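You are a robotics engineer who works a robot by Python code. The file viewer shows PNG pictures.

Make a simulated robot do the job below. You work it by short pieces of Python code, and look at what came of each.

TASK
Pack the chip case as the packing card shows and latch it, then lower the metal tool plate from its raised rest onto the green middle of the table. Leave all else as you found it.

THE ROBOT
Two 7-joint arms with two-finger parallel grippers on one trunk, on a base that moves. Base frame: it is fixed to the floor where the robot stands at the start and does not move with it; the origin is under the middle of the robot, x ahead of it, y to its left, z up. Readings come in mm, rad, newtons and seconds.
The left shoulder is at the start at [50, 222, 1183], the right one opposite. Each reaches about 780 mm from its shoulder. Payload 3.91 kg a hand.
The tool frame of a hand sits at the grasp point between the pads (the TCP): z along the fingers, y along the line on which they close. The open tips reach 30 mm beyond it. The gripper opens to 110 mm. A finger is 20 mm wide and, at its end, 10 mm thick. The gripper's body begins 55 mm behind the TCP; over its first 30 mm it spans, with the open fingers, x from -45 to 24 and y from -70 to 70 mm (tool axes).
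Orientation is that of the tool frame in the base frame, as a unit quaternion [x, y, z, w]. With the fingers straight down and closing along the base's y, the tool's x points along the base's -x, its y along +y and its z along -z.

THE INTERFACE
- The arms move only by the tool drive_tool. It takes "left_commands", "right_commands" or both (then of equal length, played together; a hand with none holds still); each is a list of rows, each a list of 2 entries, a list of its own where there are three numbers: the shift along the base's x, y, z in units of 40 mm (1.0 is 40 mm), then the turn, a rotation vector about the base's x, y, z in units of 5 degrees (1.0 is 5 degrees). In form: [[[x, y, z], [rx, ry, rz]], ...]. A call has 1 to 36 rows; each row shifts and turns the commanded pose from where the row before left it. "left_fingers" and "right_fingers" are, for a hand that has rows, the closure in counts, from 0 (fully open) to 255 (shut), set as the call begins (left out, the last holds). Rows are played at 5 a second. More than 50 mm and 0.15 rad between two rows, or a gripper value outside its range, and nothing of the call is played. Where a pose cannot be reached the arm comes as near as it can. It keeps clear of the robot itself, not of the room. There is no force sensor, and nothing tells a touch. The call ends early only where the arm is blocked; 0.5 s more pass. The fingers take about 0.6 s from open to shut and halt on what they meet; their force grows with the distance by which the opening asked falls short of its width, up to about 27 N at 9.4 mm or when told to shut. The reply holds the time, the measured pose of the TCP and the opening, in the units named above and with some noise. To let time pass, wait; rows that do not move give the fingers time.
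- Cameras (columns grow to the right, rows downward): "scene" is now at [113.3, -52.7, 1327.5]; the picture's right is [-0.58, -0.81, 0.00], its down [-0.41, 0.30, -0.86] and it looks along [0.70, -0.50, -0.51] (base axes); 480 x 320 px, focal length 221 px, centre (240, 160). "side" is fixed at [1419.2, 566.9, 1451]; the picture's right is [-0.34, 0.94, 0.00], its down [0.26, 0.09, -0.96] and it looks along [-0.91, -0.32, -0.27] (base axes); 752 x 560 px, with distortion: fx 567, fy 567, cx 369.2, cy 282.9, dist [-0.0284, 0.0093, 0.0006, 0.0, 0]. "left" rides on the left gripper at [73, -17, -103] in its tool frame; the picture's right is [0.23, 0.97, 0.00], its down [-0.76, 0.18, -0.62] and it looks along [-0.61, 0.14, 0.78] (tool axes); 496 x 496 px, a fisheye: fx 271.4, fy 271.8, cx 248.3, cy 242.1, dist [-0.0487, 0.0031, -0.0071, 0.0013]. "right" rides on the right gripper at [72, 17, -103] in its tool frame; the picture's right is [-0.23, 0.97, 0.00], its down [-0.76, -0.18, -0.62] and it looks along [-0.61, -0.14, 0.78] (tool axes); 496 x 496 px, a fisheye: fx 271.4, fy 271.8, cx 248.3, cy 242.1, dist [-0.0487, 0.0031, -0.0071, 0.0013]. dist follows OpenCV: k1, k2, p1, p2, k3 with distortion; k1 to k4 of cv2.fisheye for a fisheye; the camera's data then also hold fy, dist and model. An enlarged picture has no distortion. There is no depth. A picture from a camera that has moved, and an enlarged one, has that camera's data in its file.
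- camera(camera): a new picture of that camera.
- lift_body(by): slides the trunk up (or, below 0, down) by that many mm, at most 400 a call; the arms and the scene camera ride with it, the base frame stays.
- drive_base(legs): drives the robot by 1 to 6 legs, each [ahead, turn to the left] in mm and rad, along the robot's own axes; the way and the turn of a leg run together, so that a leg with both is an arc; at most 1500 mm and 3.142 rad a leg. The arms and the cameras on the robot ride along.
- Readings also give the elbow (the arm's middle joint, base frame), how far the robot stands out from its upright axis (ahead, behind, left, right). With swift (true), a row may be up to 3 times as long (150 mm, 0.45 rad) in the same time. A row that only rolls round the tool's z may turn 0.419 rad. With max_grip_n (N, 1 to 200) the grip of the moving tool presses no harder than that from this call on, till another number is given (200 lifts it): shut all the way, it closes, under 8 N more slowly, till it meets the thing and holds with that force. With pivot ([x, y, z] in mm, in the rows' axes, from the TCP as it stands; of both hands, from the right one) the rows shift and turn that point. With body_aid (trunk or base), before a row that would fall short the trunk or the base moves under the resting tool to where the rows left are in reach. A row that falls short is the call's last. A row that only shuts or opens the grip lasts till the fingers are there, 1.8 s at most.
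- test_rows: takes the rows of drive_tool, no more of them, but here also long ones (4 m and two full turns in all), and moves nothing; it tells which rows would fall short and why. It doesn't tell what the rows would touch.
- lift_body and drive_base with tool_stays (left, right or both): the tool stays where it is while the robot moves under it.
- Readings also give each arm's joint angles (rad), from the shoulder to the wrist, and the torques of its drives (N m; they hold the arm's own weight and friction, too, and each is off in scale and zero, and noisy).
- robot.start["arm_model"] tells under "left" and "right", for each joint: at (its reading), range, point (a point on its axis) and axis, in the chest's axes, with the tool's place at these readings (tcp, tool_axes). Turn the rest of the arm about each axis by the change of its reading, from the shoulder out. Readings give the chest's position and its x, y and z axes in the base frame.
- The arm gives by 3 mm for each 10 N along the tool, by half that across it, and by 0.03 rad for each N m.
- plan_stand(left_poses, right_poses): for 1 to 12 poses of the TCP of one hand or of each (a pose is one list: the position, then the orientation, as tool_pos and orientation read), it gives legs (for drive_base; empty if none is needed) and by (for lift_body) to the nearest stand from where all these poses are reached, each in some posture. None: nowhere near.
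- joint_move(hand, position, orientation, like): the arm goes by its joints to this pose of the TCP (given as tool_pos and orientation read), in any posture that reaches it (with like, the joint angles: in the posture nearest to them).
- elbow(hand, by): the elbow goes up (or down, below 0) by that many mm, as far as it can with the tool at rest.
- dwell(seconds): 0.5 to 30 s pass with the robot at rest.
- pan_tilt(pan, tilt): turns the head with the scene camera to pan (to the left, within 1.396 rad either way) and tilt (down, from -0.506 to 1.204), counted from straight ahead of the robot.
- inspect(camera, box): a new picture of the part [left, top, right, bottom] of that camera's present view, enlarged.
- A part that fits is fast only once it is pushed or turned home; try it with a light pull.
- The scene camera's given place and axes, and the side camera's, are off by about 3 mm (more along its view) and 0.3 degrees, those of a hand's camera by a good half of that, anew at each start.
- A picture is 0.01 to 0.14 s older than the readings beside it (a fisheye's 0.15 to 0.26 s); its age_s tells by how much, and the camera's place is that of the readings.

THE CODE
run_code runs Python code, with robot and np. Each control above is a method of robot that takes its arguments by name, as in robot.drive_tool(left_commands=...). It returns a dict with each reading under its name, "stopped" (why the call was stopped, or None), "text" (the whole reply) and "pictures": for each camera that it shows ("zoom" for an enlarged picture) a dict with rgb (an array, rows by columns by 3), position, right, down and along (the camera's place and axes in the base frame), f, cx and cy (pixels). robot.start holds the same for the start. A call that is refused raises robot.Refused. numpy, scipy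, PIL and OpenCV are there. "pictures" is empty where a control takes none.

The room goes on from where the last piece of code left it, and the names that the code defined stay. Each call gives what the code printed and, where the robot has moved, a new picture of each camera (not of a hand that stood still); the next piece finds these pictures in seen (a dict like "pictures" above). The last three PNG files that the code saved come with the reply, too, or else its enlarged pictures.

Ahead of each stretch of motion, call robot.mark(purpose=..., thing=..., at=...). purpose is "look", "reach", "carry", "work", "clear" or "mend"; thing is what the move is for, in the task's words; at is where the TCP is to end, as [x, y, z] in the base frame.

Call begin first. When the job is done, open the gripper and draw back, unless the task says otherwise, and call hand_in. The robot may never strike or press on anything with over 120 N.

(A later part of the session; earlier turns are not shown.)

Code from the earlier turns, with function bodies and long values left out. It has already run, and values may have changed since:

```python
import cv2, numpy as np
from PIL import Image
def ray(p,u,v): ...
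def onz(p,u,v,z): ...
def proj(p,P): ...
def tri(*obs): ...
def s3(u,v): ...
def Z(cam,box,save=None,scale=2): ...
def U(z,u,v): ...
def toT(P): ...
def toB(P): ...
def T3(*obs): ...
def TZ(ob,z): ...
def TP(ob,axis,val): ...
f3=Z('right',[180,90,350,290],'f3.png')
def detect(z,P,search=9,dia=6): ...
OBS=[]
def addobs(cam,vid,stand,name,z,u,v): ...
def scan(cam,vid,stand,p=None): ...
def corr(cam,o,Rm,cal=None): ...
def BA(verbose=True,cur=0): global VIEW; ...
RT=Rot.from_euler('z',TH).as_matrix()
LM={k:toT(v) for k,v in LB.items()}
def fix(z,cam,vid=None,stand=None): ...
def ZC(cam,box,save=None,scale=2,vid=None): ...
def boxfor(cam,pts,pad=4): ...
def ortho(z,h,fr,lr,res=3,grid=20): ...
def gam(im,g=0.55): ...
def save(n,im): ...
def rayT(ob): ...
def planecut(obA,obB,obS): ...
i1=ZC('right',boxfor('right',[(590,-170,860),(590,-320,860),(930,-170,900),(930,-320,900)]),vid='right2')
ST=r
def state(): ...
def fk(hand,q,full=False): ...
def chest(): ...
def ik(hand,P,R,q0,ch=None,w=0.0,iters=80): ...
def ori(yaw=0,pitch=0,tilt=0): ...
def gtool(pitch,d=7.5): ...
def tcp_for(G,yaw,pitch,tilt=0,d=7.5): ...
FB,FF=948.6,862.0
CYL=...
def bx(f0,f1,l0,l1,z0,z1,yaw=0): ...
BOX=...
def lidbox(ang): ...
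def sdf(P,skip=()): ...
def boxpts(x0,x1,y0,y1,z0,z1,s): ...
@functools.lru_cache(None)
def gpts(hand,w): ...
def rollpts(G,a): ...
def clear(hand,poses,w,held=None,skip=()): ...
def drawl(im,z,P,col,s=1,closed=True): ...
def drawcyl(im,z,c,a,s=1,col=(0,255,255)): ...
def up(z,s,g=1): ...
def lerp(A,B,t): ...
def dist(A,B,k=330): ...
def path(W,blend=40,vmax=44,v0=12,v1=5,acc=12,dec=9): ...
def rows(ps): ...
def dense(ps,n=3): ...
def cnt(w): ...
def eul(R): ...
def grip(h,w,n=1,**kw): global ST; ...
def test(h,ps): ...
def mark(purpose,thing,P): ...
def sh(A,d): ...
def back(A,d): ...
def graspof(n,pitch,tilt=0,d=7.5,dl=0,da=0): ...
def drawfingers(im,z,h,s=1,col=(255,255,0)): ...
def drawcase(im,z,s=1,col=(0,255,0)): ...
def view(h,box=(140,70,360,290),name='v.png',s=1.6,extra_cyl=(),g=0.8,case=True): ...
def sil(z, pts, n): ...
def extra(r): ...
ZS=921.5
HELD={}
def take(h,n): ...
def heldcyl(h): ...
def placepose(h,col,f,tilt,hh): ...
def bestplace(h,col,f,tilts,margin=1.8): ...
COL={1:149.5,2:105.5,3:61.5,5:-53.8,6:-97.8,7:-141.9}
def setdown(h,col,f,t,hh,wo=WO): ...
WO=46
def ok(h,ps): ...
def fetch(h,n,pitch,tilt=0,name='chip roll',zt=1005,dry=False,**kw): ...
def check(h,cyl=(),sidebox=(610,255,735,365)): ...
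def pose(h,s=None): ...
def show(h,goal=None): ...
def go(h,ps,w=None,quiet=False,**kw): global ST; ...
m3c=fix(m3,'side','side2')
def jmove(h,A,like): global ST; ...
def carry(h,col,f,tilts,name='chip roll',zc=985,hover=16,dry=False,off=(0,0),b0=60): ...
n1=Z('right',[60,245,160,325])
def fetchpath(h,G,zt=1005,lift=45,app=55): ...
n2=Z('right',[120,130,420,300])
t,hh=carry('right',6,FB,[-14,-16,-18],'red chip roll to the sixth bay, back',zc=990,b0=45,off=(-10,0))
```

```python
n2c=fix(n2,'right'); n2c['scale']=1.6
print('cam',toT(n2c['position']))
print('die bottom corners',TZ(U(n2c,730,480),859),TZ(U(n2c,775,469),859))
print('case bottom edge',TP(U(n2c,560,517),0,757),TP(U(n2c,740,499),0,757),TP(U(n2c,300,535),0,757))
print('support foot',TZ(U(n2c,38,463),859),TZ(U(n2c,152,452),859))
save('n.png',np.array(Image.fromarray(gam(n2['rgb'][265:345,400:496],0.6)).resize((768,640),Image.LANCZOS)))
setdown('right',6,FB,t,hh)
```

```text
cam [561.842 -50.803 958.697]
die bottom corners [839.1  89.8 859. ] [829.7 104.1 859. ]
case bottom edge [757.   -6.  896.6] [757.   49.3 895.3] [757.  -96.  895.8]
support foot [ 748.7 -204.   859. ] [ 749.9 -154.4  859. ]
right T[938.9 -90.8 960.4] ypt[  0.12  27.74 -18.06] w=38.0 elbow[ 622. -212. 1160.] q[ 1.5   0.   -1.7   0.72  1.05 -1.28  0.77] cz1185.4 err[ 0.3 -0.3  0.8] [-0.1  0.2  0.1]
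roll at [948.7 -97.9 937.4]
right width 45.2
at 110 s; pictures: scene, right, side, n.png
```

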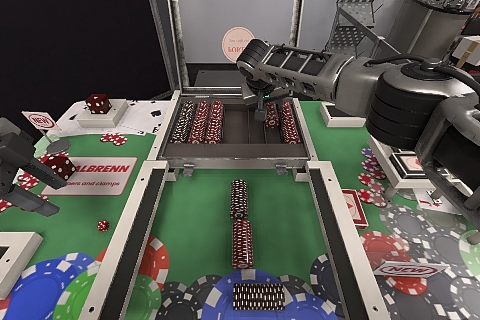

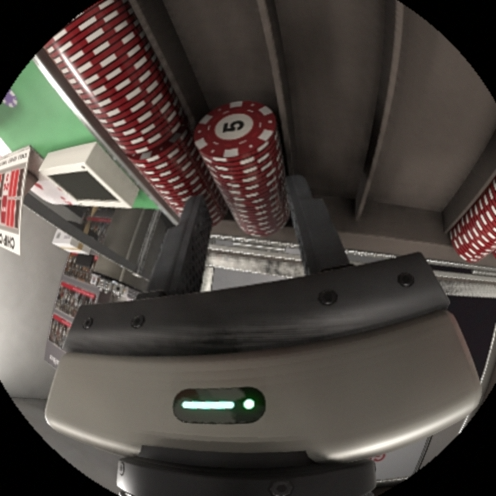

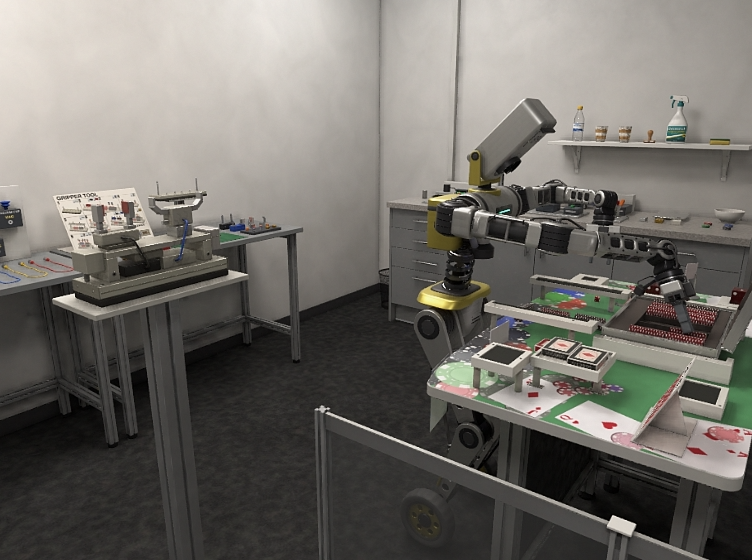

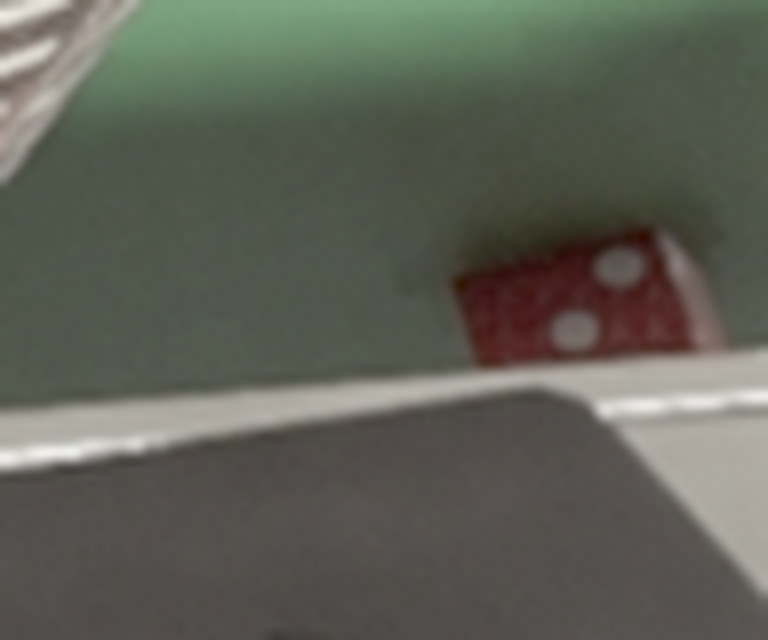

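```python
BOX['floor']=bx(756,1027,-175,184,892,902)
for yaw,f0,l0,z0,p in [(8,690,-72,930,66),(14,690,-60,930,66),(20,695,-50,930,66),(0,675,-82,930,66)]:
    LK=(np.array([f0,l0,z0],float),ori(yaw,p)); A=pose('right')
    ps=path([A,sh(A,[0,0,50]),sh(LK,[10,0,85]),LK],blend=[40,60])
    tt=robot.test_rows(right_commands=rows(ps))['text']
    print(yaw,clear('right',dense(ps)[6:],45),len(ps),LK[0]+LK[1]@[72,17,-103],tt[:200])
    qq=np.array(ST['right_joint angles'])
    for P_,R_ in dense(ps,2): qq,e,el,m=ik('right',P_,R_,qq)
    print(qq,e,el,m)
save('nil.png',np.zeros((8,8,3),np.uint8))
```

```text
8 ((-8.7, 'latchR'), 27) 13 [565.455 -72.337 906.119] every row is in reach
[ 1.3    0.501 -2.052  2.225 -0.135 -1.598  1.919] 1.1796310865766876e-05 [ 585.52  -359.496 1104.431] 0.28794410603934795
14 ((3.4, 'latchR'), 26) 13 [566.172 -73.353 906.119] every row is in reach
[ 1.272  0.54  -2.019  2.227 -0.183 -1.479  1.843] 1.2950997464561444e-05 [ 578.617 -369.609 1099.251] 0.2863429826416537
20 ((5.3, 'latchR'), 29) 14 [573.246 -76.224 906.119] every row is in reach
[ 1.235  0.59  -1.964  2.212 -0.215 -1.327  1.756] 1.551643336368169e-05 [ 569.046 -382.418 1093.274] 0.3011192085154697
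0 ((4.5, 'latchR'), 30) 13 [551.62  -65.    906.119] every row is in reach
[ 1.329  0.41  -2.103  2.239 -0.046 -1.802  2.048] 1.3895426005189697e-05 [ 597.4   -334.717 1108.526] 0.20561220253585222
at 110 s; pictures: scene, side, nil.png
```

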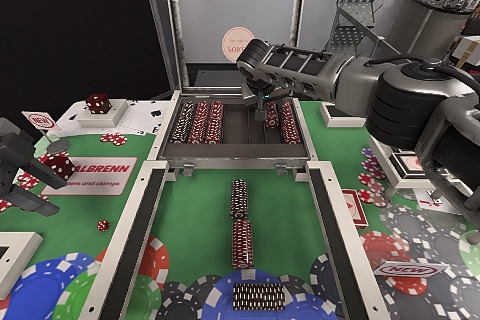

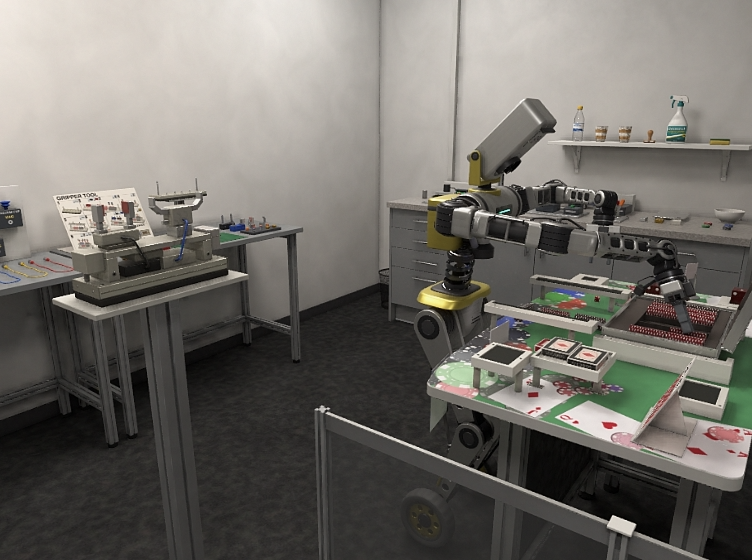

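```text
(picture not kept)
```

```python
fetch('right','B3',8,-4,'red chip roll')
t,hh=carry('right',6,FF,[-14,-16,-18],'red chip roll to the sixth bay, front')
check('right',[heldcyl('right')])
```

```text
B3 rows 16 clear ((9.7, 'table'), 41) ((3.1, 'B3'), 10) 49
right T[573.9 -10.4 902.9] ypt[ 0.8   8.31 -4.03] w=45.2 elbow[ 612. -275. 1121.] q[ 1.36  0.22 -1.73  2.06  1.17 -1.6   1.86] cz1183.5 err[1.5 0.6 0.9] [-0.  -0.3  0. ]
right width 38.2
tilt -18 h 15.5 rows 14 clear (((16.9, 'E2'), 33), ((4.0, 'A4'), 30)) ((10.2, 'table'), 0) 43
right T[858.7 -90.4 976.3] ypt[ -0.05   8.06 -17.99] w=38.2 elbow[ 622. -233. 1175.] q[ 1.54  0.07 -1.64  0.89  1.28 -1.64  0.82] cz1184.4 err[-0.6  0.1  0.6] [ 0.   0.1 -0.1]
at 118 s; pictures: scene, right, side, v.png
```

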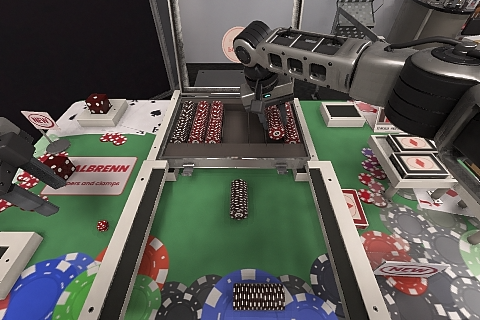

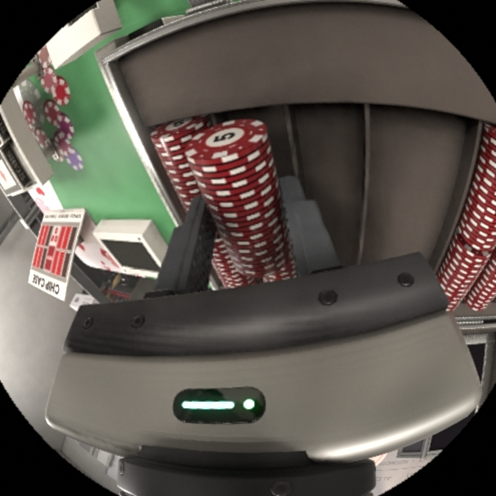

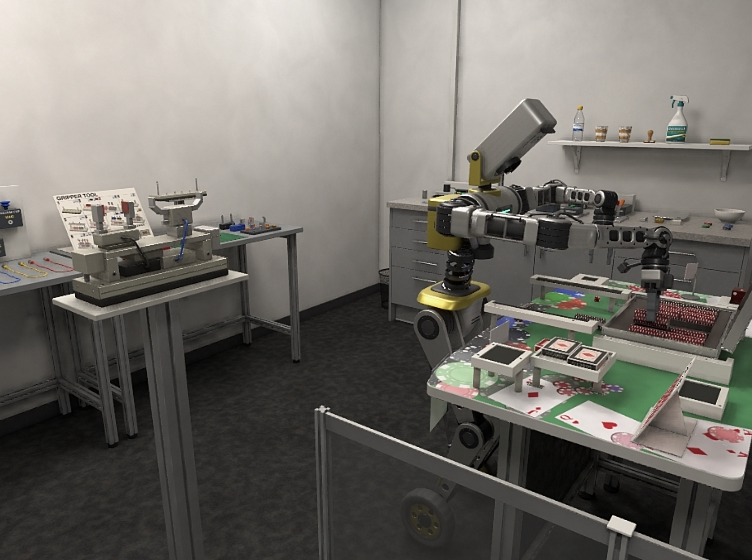

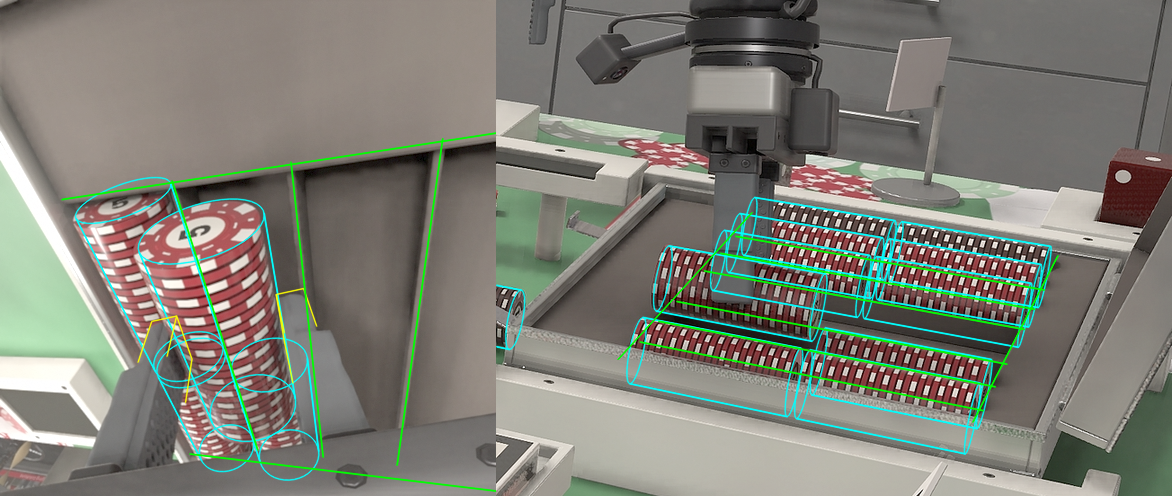

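```python
def setdown(h,col,f,t,hh,wo=None):
    PL=placepose(h,col,f,t,hh)
    go(h,path([pose(h),PL],v0=8,v1=3,dec=5,vmax=14)); t0=np.array(ST[h+'_joint torques'])
    print('roll at',heldcyl(h)[0].round(1))
    grip(h,wo or WO); print('dtorque',t0-np.array(ST[h+'_joint torques']))
    n=HELD.pop(h)[0]; CYL[n]=(np.array([f,COL[col],ZS]),np.array([1.,0,0]))
setdown('right',6,FF,t,hh)
fetch('right','A3',33,-5,'dark chip roll')
n3=ZC('right',[250,215,420,300],'n3.png',2)
n4=ZC('right',[100,225,270,310],'n4.png',2)
print(toT(n3['position']))
```

```text
right T[858.6 -90.2 959.7] ypt[ -0.05   8.06 -17.99] w=38.2 elbow[ 623. -228. 1166.] q[ 1.51  0.06 -1.64  0.88  1.26 -1.61  0.82] cz1184.4 err[-0.6  0.2  0. ] [ 0.   0.1 -0.1]
roll at [861.7 -97.7 937. ]
right width 46.5
dtorque [ 1.45 -1.02  0.4  -0.08 -0.25  0.01 -0.02]
A3 rows 12 clear ((9.1, 'table'), 29) ((3.8, 'A3'), 10) 37
right T[665.3  -4.6 901.6] ypt[-0.1  32.87 -4.98] w=46.5 elbow[ 617. -262. 1134.] q[ 1.42  0.17 -1.87  1.95  0.78 -1.58  1.88] cz1184.9 err[-1.2 -0.8  0.1] [ 0.   0.1 -0.1]
right width 38.2
[547.291  17.928 946.778]
at 123 s; pictures: scene, right, side, n3.png, n4.png
```

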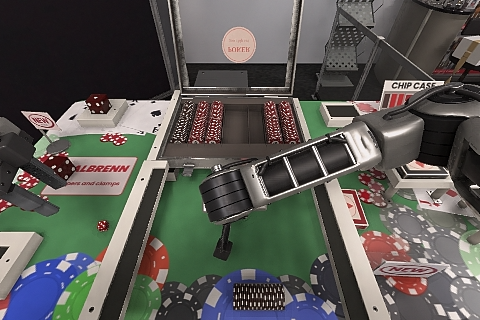

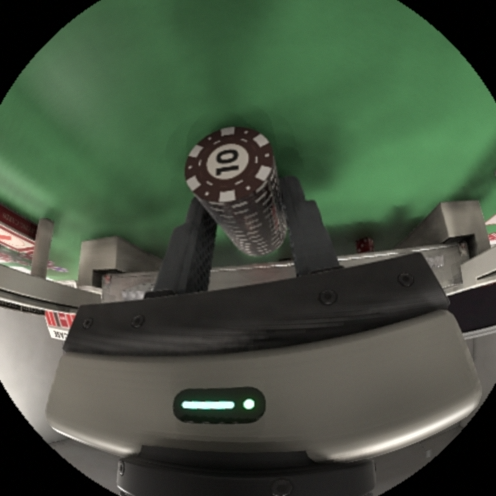

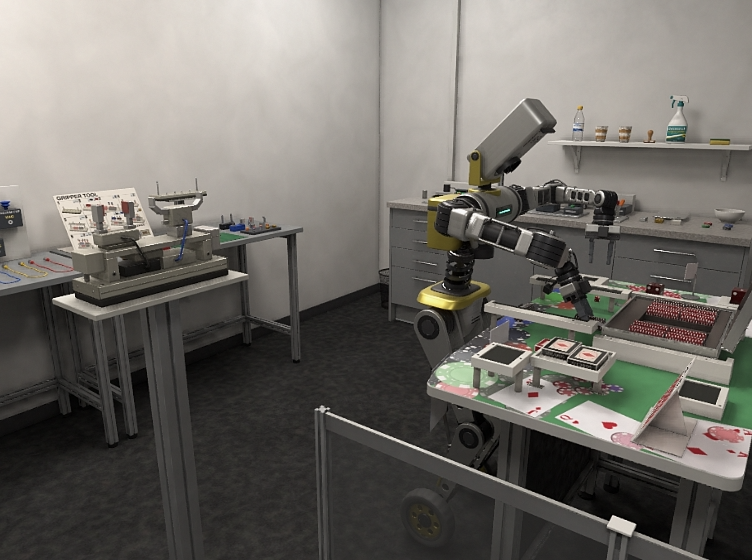

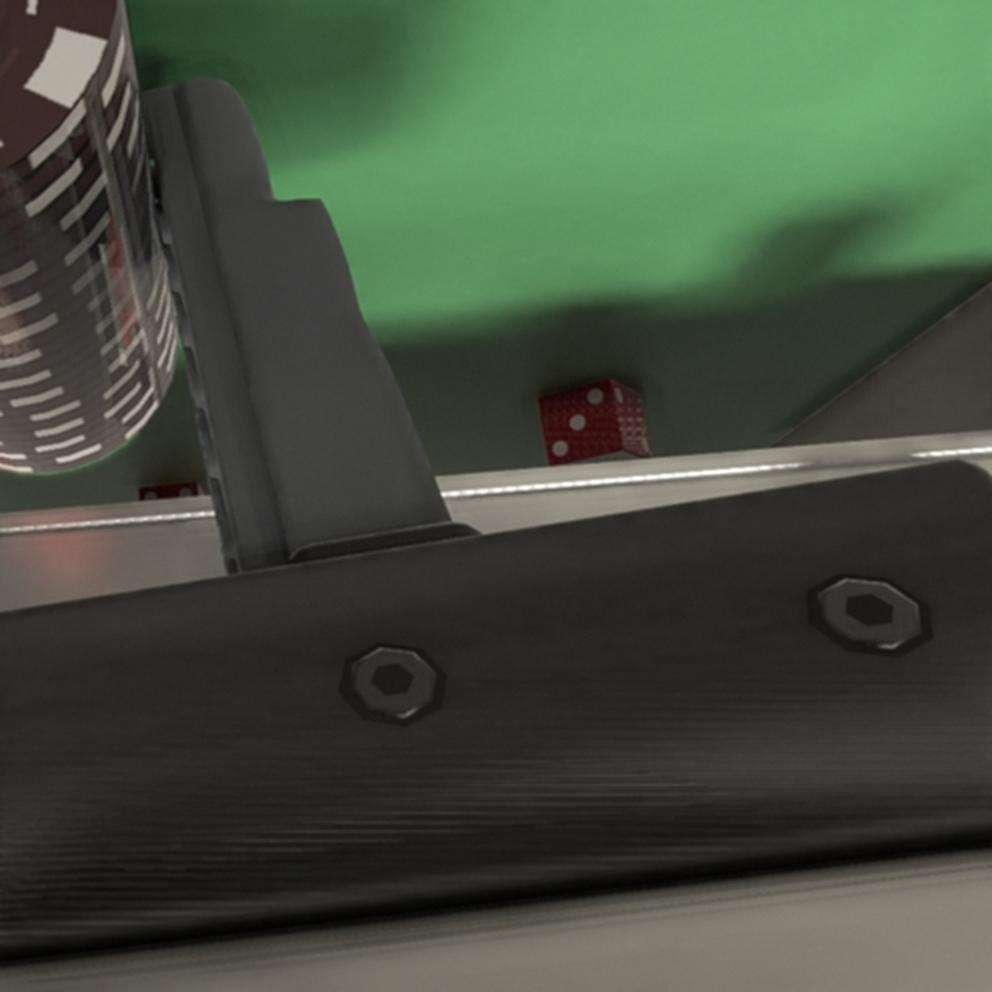

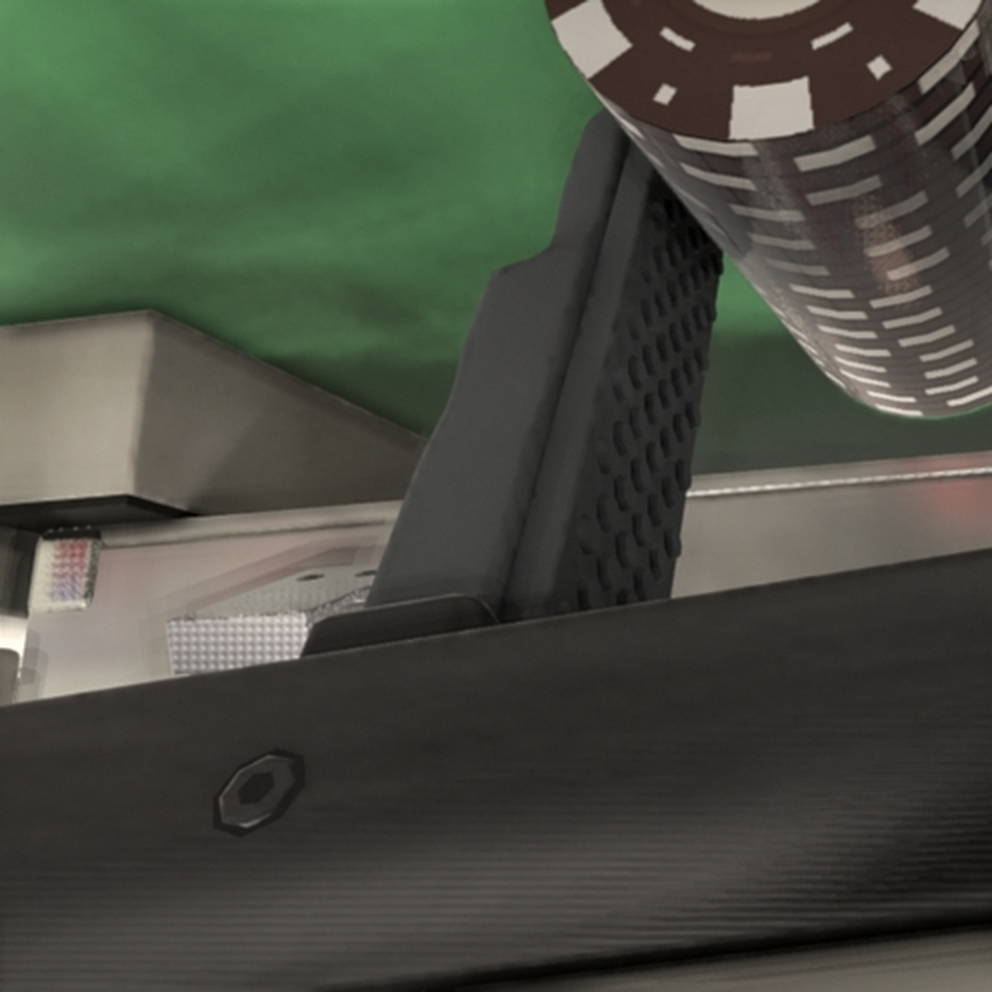

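```python
print('die2 corners',TZ(U(n3,540,397),859),TZ(U(n3,610,378),859),TZ(U(n3,637,392),859))
print('die2 tri',T3(U(n3,540,397),U(n2c,730,480)),T3(U(n3,610,378),U(n2c,769,469)))
print('die3 corners',TZ(U(n3,139,487),859),TZ(U(n3,197,483),859))
print('case bottom edge',[TP(U(n3,*p),0,757) for p in [(0,513),(450,477),(800,444)]])
print('support pad',TP(U(n4,130,493),0,747),TZ(U(n4,152,310),859), 'case corner foot',TP(U(n4,70,528),0,757),TP(U(n4,200,516),0,757))
p1=ZC('side',[575,315,700,380],'p1.png',1)
p2=ZC('side',[627,295,752,390],'p2.png',1)
```

```text
die2 corners [840.4  87.8 859. ] [831.  100.3 859. ] [843.4 108.9 859. ]
die2 tri (array([830.6,  85.5, 862. ]), [0.1, 0.1]) (array([822.8,  97.9, 861.4]), [0.1, 0.1])
die3 corners [890.7  -5.9 859. ] [891.6   9.6 859. ]
case bottom edge [array([757. , -20.2, 895.6]), array([757. ,  52.5, 895.8]), array([757. , 103.7, 895.1])]
support pad [ 747.  -148.3  893.2] [ 750.1 -151.5  859. ] case corner foot [ 757.  -167.8  895.9] [ 757.  -142.1  895.7]
at 123 s; pictures: p1.png, p2.png
```

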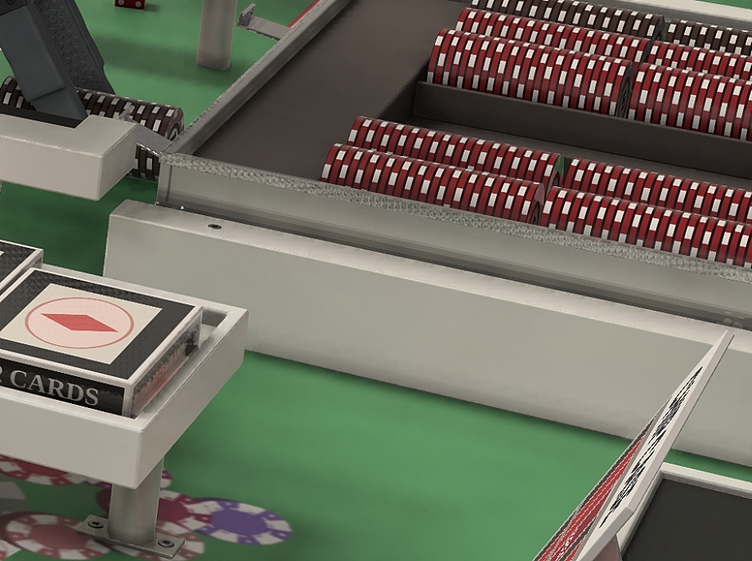

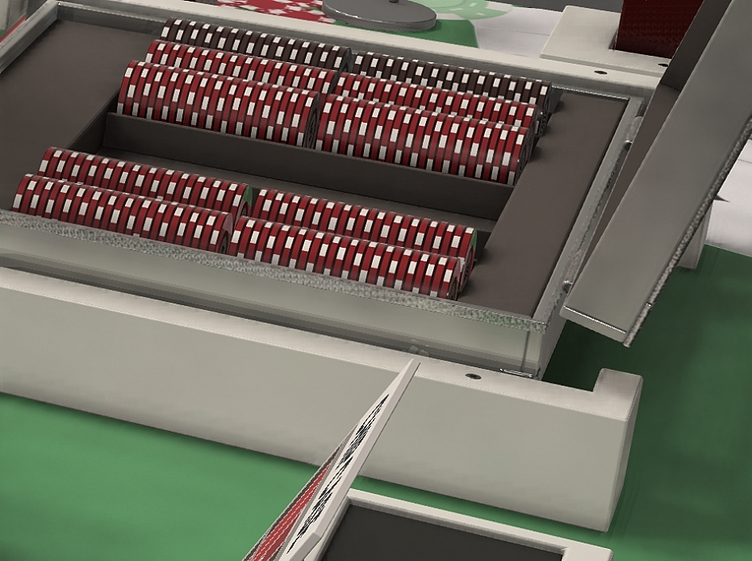

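```python
t,hh=carry('right',5,FB,[-14,-16,-18],'dark chip roll to the fifth bay, back',zc=990,b0=45,off=(-6,0))
check('right',[heldcyl('right')])
```

```text
tilt -18 h 16.0 rows 14 clear (((17.1, 'A4'), 33), ((5.8, 'blkB'), 33)) ((9.5, 'table'), 0) 43
right T[936.6 -47.9 973.7] ypt[  0.2   33.03 -17.74] w=38.2 elbow[ 622. -193. 1164.] q[ 1.52 -0.07 -1.71  0.74  1.   -1.27  0.86] cz1182.4 err[-0.2 -1.2 -1.8] [ 0.3 -0.1  0.2]
at 126 s; pictures: scene, right, side, v.png
```

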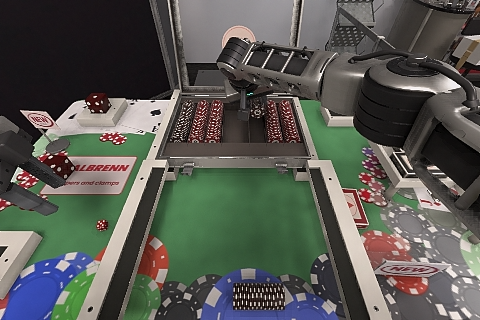

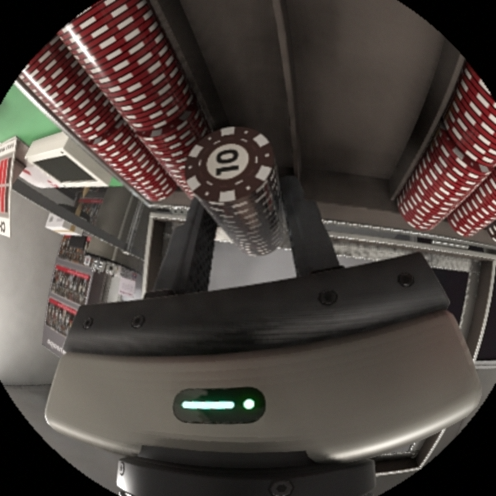

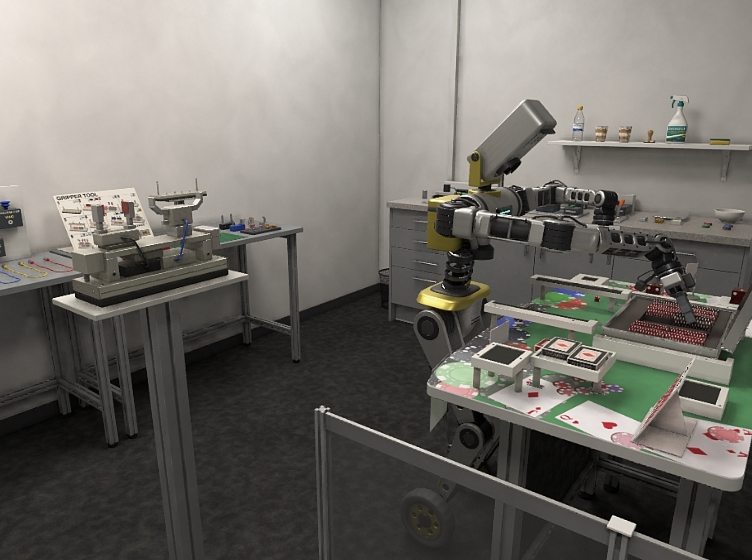

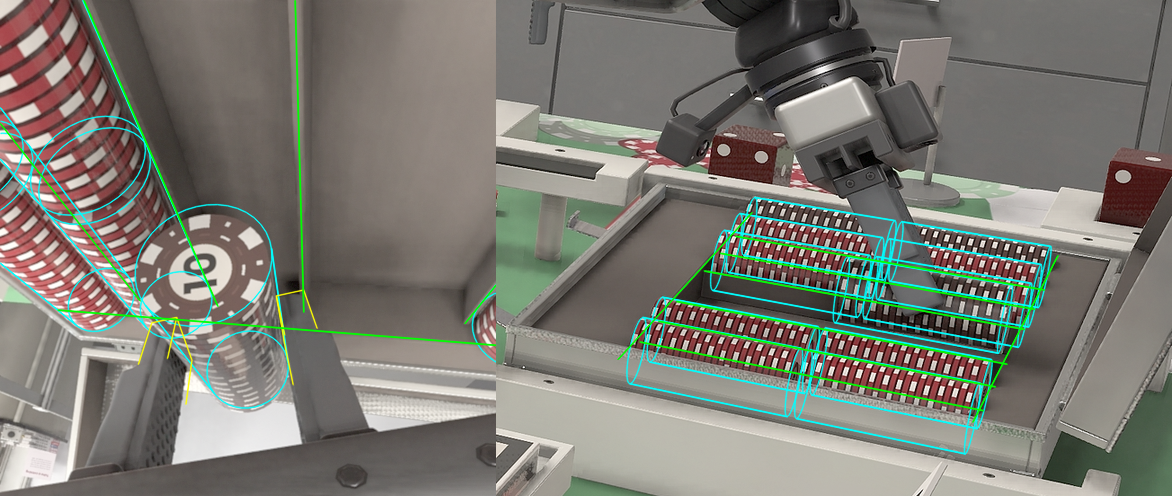

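```python
setdown('right',5,FB,t,hh)
fetch('right','C2',11,10,'dark chip roll')
t,hh=carry('right',5,FF,[-14,-16,-18],'dark chip roll to the fifth bay, front')
check('right',[heldcyl('right')])
```

```text
right T[936.5 -47.4 958.5] ypt[  0.16  33.1  -18.35] w=38.2 elbow[ 617. -185. 1160.] q[ 1.5  -0.09 -1.75  0.7   1.01 -1.23  0.86] cz1183.6 err[-0.3 -0.7 -1. ] [-0.3 -0.1  0.2]
roll at [948.5 -54.2 937.1]
right width 46.1
dtorque [ 1.56 -0.54  0.65 -0.47 -0.25  0.14 -0.08]
C2 rows 20 clear ((6.4, 'table'), 53) ((3.6, 'C2'), 10) 61
right T[488.2 -44.5 900.4] ypt[89.77 10.73  9.62] w=46.1 elbow[ 588. -356. 1119.] q[ 1.35  0.5  -1.79  2.34  1.31 -1.24  0.31] cz1182.9 err[-2.4 -0.1 -1.6] [-0.3 -0.4 -0.2]
right width 38.2
tilt -18 h 17.0 rows 19 clear (((17.1, 'B3'), 48), ((4.0, 'A3'), 45)) ((6.2, 'table'), 0) 58
right T[857.  -47.2 975.1] ypt[ -0.09  11.09 -18.21] w=38.4 elbow[ 622. -192. 1188.] q[ 1.6  -0.06 -1.78  0.81  1.38 -1.56  0.86] cz1182.8 err[-0.2 -0.5 -1.1] [-0.2 -0.2 -0. ]
at 137 s; pictures: scene, right, side, v.png
```

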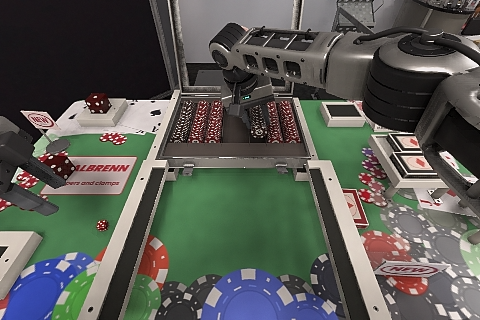

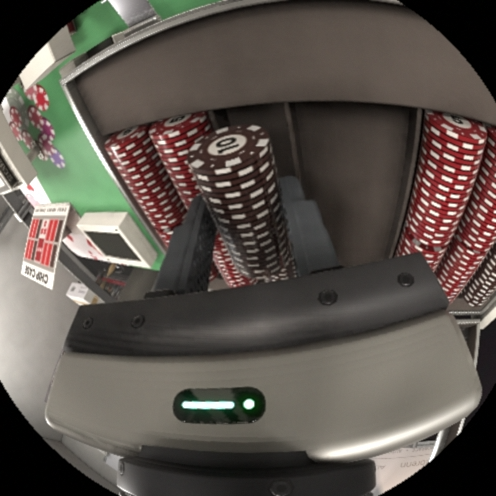

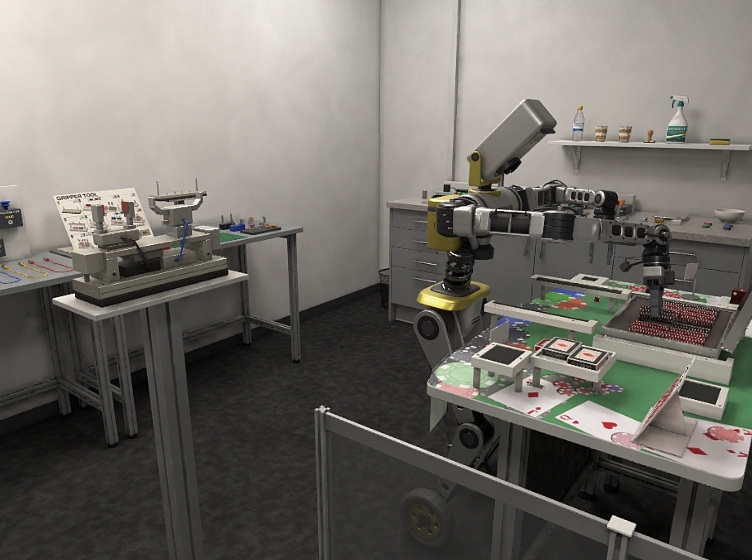

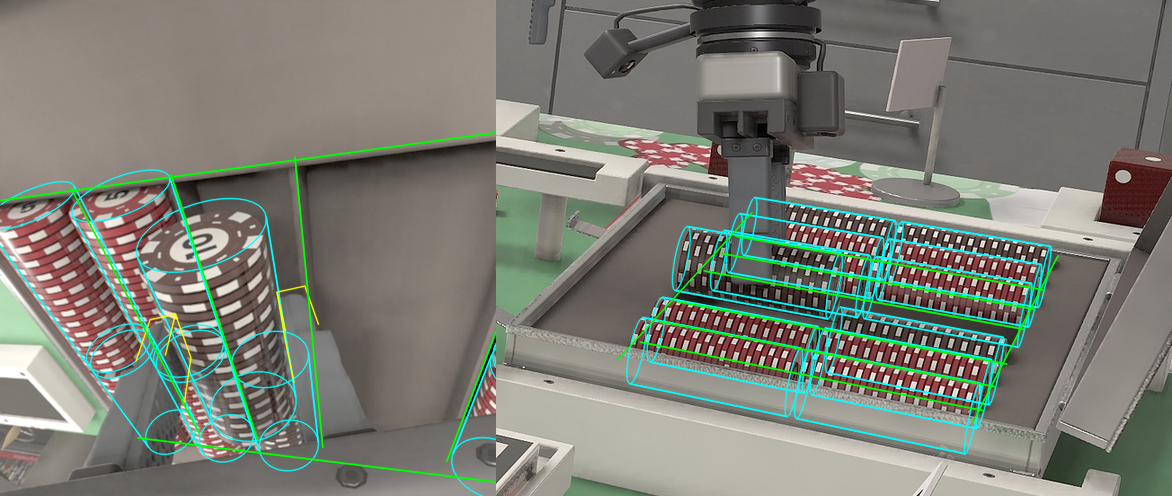

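```python
setdown('right',5,FF,t,hh)
DK=np.array([662.5,-247,868.5]); DP=28
GD=tcp_for(DK,86.7,DP,0,6.0)
pf=fetchpath('right',GD,1010); print(len(pf),clear('right',dense(pf)[:12],46),clear('right',dense(pf)[9:],104)); ok('right',pf)
gd=gtool(DP,6.0); RD=ori(90,DP)
PD=(np.array([881,4.2,902+9.5+0.5])-RD@gd,RD)
sk=('deck',)
print('place',clear('right',[sh(PD,[0,0,z]) for z in range(0,60,4)],91,skip=sk),clear('right',[PD],99,skip=sk))
def nearpose(fn,t,p,w=99,z=905.5):
    R=ori(90,p,-t); pts=np.array([[x,y,30] for x in(-10,10) for y in (w/2,w/2+10)])@R.T
    inner=np.array([[x,w/2,30] for x in(-10,10)])@R.T; tipc=np.array([0,w/2,30])@R.T
    return (np.array([fn-inner[:,0].max(),4.2+2-tipc[1],z-pts[:,2].min()]),R)
W=[PD,nearpose(836,7,27),nearpose(846,16,25,z=906),nearpose(870,24,22,z=906),nearpose(899.5,28,20,z=906)]
pp=path(W,blend=15,vmax=26,v0=8,v1=4); print(len(pp),clear('right',dense(pp),99,skip=sk))
qq=np.array(ST['right_joint angles'])
for P_,R_ in [PD]+W[1:]:
    qq,e,el,m=ik('right',P_,R_,qq); print(qq.round(2),round(e,1),el.round(),round(m,2), 'far tip',(P_+R_@np.array([10,-49.5,30])).round(1))
ok('right',path([pose('right'),sh(PD,[0,0,70]),PD])+pp[1:])
```

```text
right T[859.3 -47.1 961. ] ypt[ -0.09  11.09 -18.21] w=38.4 elbow[ 618. -194. 1178.] q[ 1.57 -0.07 -1.78  0.8   1.37 -1.53  0.86] cz1182.8 err[ 2.  -0.3  0.8] [-0.2 -0.2 -0. ]
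roll at [862.9 -54.  938.9]
right width 46.3
dtorque [ 1.23 -0.06  0.42 -0.41 -0.28  0.02  0.04]
20 ((-0.5, 'C2'), 0) ((3.5, 'table'), 48)
place ((4.0, 'floor'), 0) ((4.0, 'floor'), 0)
10 ((3.5, 'floor'), 8)
[ 1.4   0.01 -1.44  0.51  1.82 -1.26 -1.16] 0.0 [ 620. -214. 1134.] 0.41 far tip [930.5   0.2 906. ]
[ 1.41  0.14 -1.48  0.78  1.74 -1.13 -1.04] 0.0 [ 620. -252. 1136.] 0.54 far tip [934.3  -2.7 918.8]
[ 1.43  0.21 -1.55  0.98  1.61 -1.   -0.9 ] 0.0 [ 619. -274. 1143.] 0.61 far tip [941.2  -2.9 936. ]
[ 1.46  0.2  -1.61  1.01  1.49 -0.91 -0.83] 0.0 [ 621. -272. 1151.] 0.6 far tip [960.4  -3.1 950.3]
[ 1.47  0.13 -1.61  0.88  1.46 -0.87 -0.87] 0.0 [ 623. -251. 1152.] 0.53 far tip [986.9  -3.2 957.2]
at 139 s; pictures: scene, right, side
```

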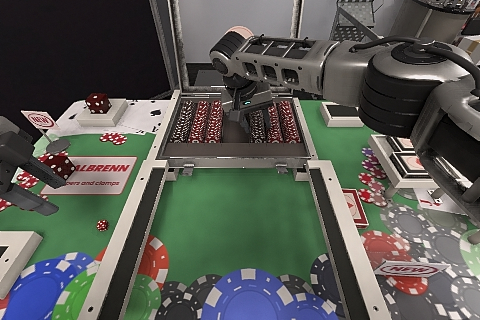

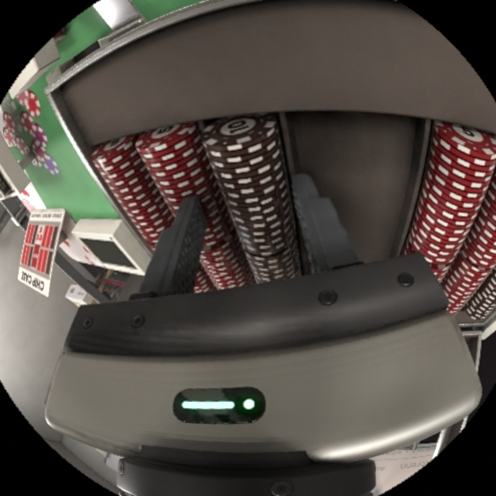

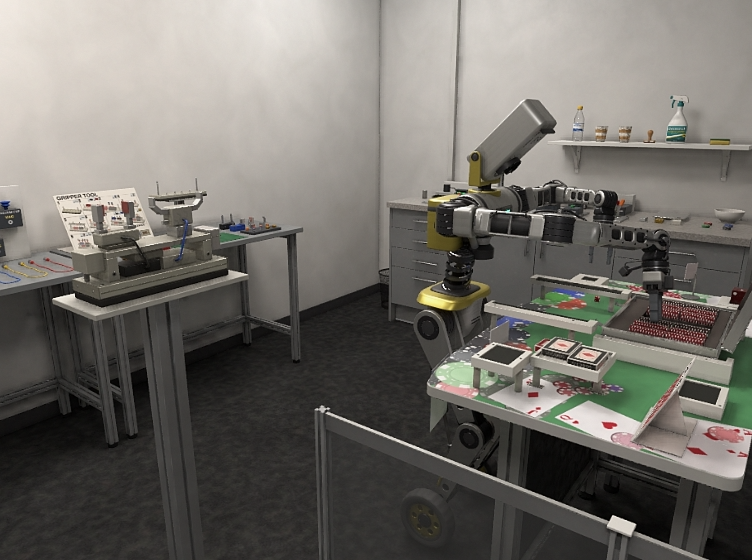

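```python
A=pose('right'); HD=sh(GD,[0,-8,42])
pf=path([A,sh(A,[0,0,55]),sh(GD,[0,-15,115]),HD],blend=[45,55])
print(clear('right',dense(pf)[2:],104)); ok('right',pf)
mark('reach','red deck',GD[0]); go('right',pf,104)
def drawbox(im,z,B,s,col=(255,0,255)):
    c,h,R=B; k=np.array([[1,1],[1,-1],[-1,-1],[-1,1]])
    for e in(1,-1): drawl(im,z,[c+R@(h*[a,b,e]) for a,b in k],col,s)
v=view('right',(90,30,400,300),None,1.6,case=False); z_=ZC('right',(90,30,400,300)); drawbox(v,z_,BOX['deck'],1.6); save('v.png',v)
```

```text
((15.2, 'B3'), 0)
right T[ 662.3 -264.2  934.3] ypt[86.7  27.81 -0.27] w=103.6 elbow[ 424. -511. 1168.] q[ 1.41  1.3  -1.67  1.96  1.84 -1.05 -0.98] cz1183.9 err[ 0.3  0.1 -1.4] [-0.2 -0.3  0. ]
at 143 s; pictures: scene, right, side, v.png
```

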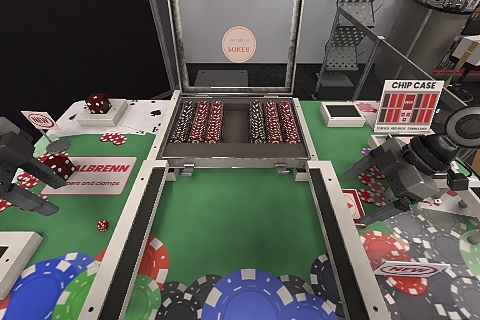

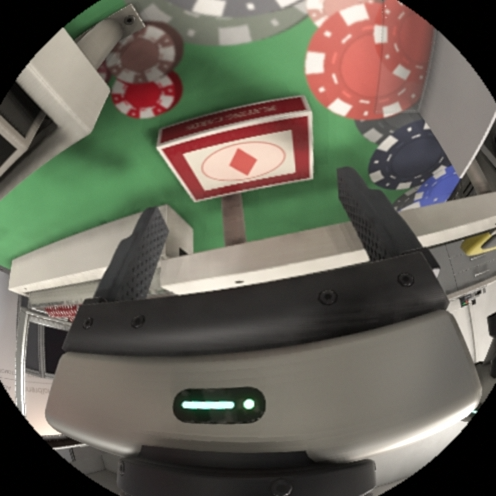

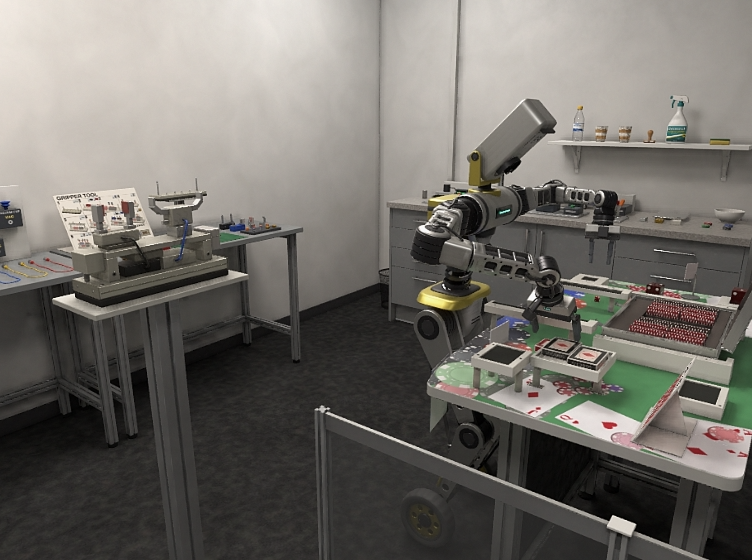

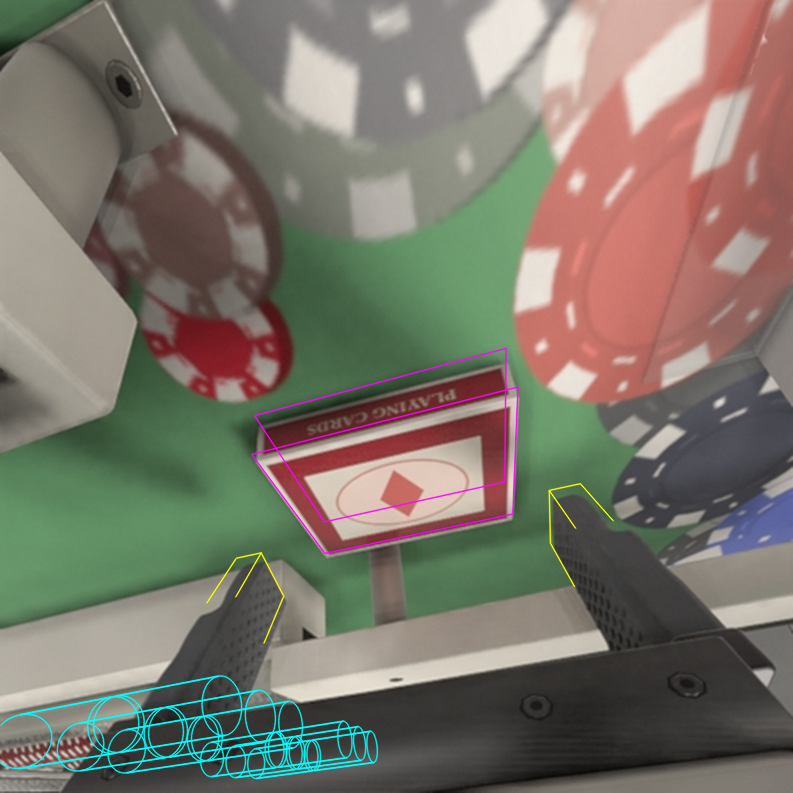

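```python
z_['scale']=1.6; i1s=dict(i1); i1s['scale']=1.5
print('top FR',T3(U(z_,518,394),U(i1s,1011-744,166)),'top BR',T3(U(z_,256,459),U(i1s,1025-744,363)),'top BL',T3(U(z_,327,556),U(i1s,1149-744,343)),'top FL',T3(U(z_,513,519),U(i1s,1151-744,151)))
print('bottom',TP(U(z_,503,366),1,-275.6),TP(U(z_,262,427),1,-281))
print('print chip centre',T3(U(z_,215,345),U(i1s,977-744,353)), 'foot screw', T3(U(z_,124,85),U(i1s,876-744,348)))
q1=ZC('right',(140,80,330,210),'q1.png',2)
```

```text
top FR (array([ 613.8, -276. ,  879.1]), [1.7, 1.7]) top BR (array([ 704.1, -282.5,  881.6]), [0.4, 0.4]) top BL (array([ 708.7, -217.7,  880.6]), [0.5, 0.5]) top FL (array([ 619.9, -211.9,  881.2]), [0.6, 0.6])
bottom [ 617.3 -275.6  865.4] [ 703.2 -281.   865. ]
print chip centre (array([ 702.7, -306.1,  856.8]), [1.0, 1.0]) foot screw (array([ 679.3, -357.7,  879.2]), [0.7, 0.7])
at 143 s; pictures: q1.png
```

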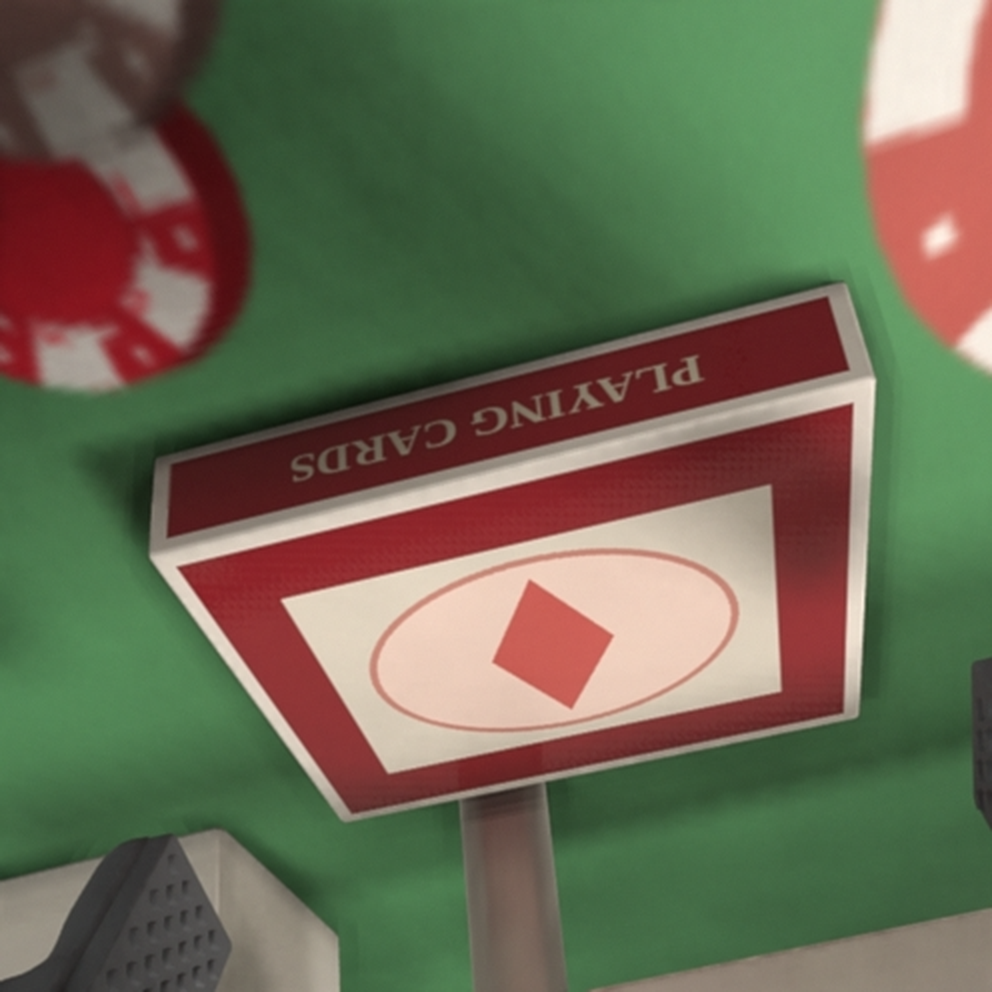

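```python
cs=[T3(U(q1,876,378),U(i1s,1011-744,166)),T3(U(q1,150,553),U(i1s,1025-744,363)),T3(U(q1,346,821),U(i1s,1149-744,343)),T3(U(q1,858,717),U(i1s,1151-744,151))]
print(cs); print('bottom',TP(U(q1,847,283),1,cs[0][0][1]),TP(U(q1,156,459),1,cs[1][0][1]))
print(toT(q1['position']), pose('right')[0]+pose('right')[1]@[72,17,-103], q1['age_s'])
print('side: top',TP(U(m3c,163,215),1,-276),'bottom',TP(U(m3c,167,287),1,-276))
print('ace/print', T3(U(m3c,152,785),U(fix(f3,'right','right2'),131,447)), T3(U(m3c,211,942),U(fix(f3,'right','right2'),58,519)), T3(U(m3c,655,1098),U(fix(f3,'right','right2'),99,646)))
print(scan('right','right_deck',0))
save('nil.png',np.zeros((8,8,3),np.uint8))
```

```text
[(array([ 613.7, -276. ,  880.6]), [1.9, 1.9]), (array([ 703.7, -282.6,  882.6]), [0.4, 0.4]), (array([ 708.3, -217.9,  881.6]), [0.5, 0.5]), (array([ 620.1, -211.9,  881.5]), [0.4, 0.4])]
bottom [ 615.6 -276.   865.5] [ 703.3 -282.6  866.6]
[ 636.78  -373.453  993.228] [ 638.566 -374.932  992.331] 0.223
side: top [ 614.2 -276.   876.7] bottom [ 616.5 -276.   859.1]
ace/print (array([ 713. , -521.6,  859.8]), [1.5, 1.5]) (array([ 745. , -576.8,  859.5]), [0.1, 0.1]) (array([ 829.5, -586.3,  860. ]), [1.2, 1.2])
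['RRf', 'RSf']
at 143 s; pictures: nil.png
```

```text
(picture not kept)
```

```python
for o in OBS[-2:]:
    oo,Rc=corr(o[0],o[4],o[5]); d=Rc@o[6]; d/=np.linalg.norm(d); w=toB(LM[o[3]])-oo; print(o[3],((w-d*(w@d))@RT).round(1),np.linalg.norm(w).round())
OBS=OBS[:-2]
ims=[]
for cam,box,s in (('scene',(335,160,425,235),1.3),('side',(505,280,630,372),1.0)):
    z=ZC(cam,box); im=up(z,s); drawfingers(im,z,'right',s); drawbox(im,z,BOX['deck'],s); ims.append(im)
save('v.png',np.hstack([np.pad(ims[0],((0,ims[1].shape[0]-ims[0].shape[0]),(0,0),(0,0))),ims[1]]))
```

```text
RRf [ 1.1 -0.9 -2.1] 191.0
RSf [ 1.1 -3.  -1.9] 421.0
at 143 s; pictures: v.png
```

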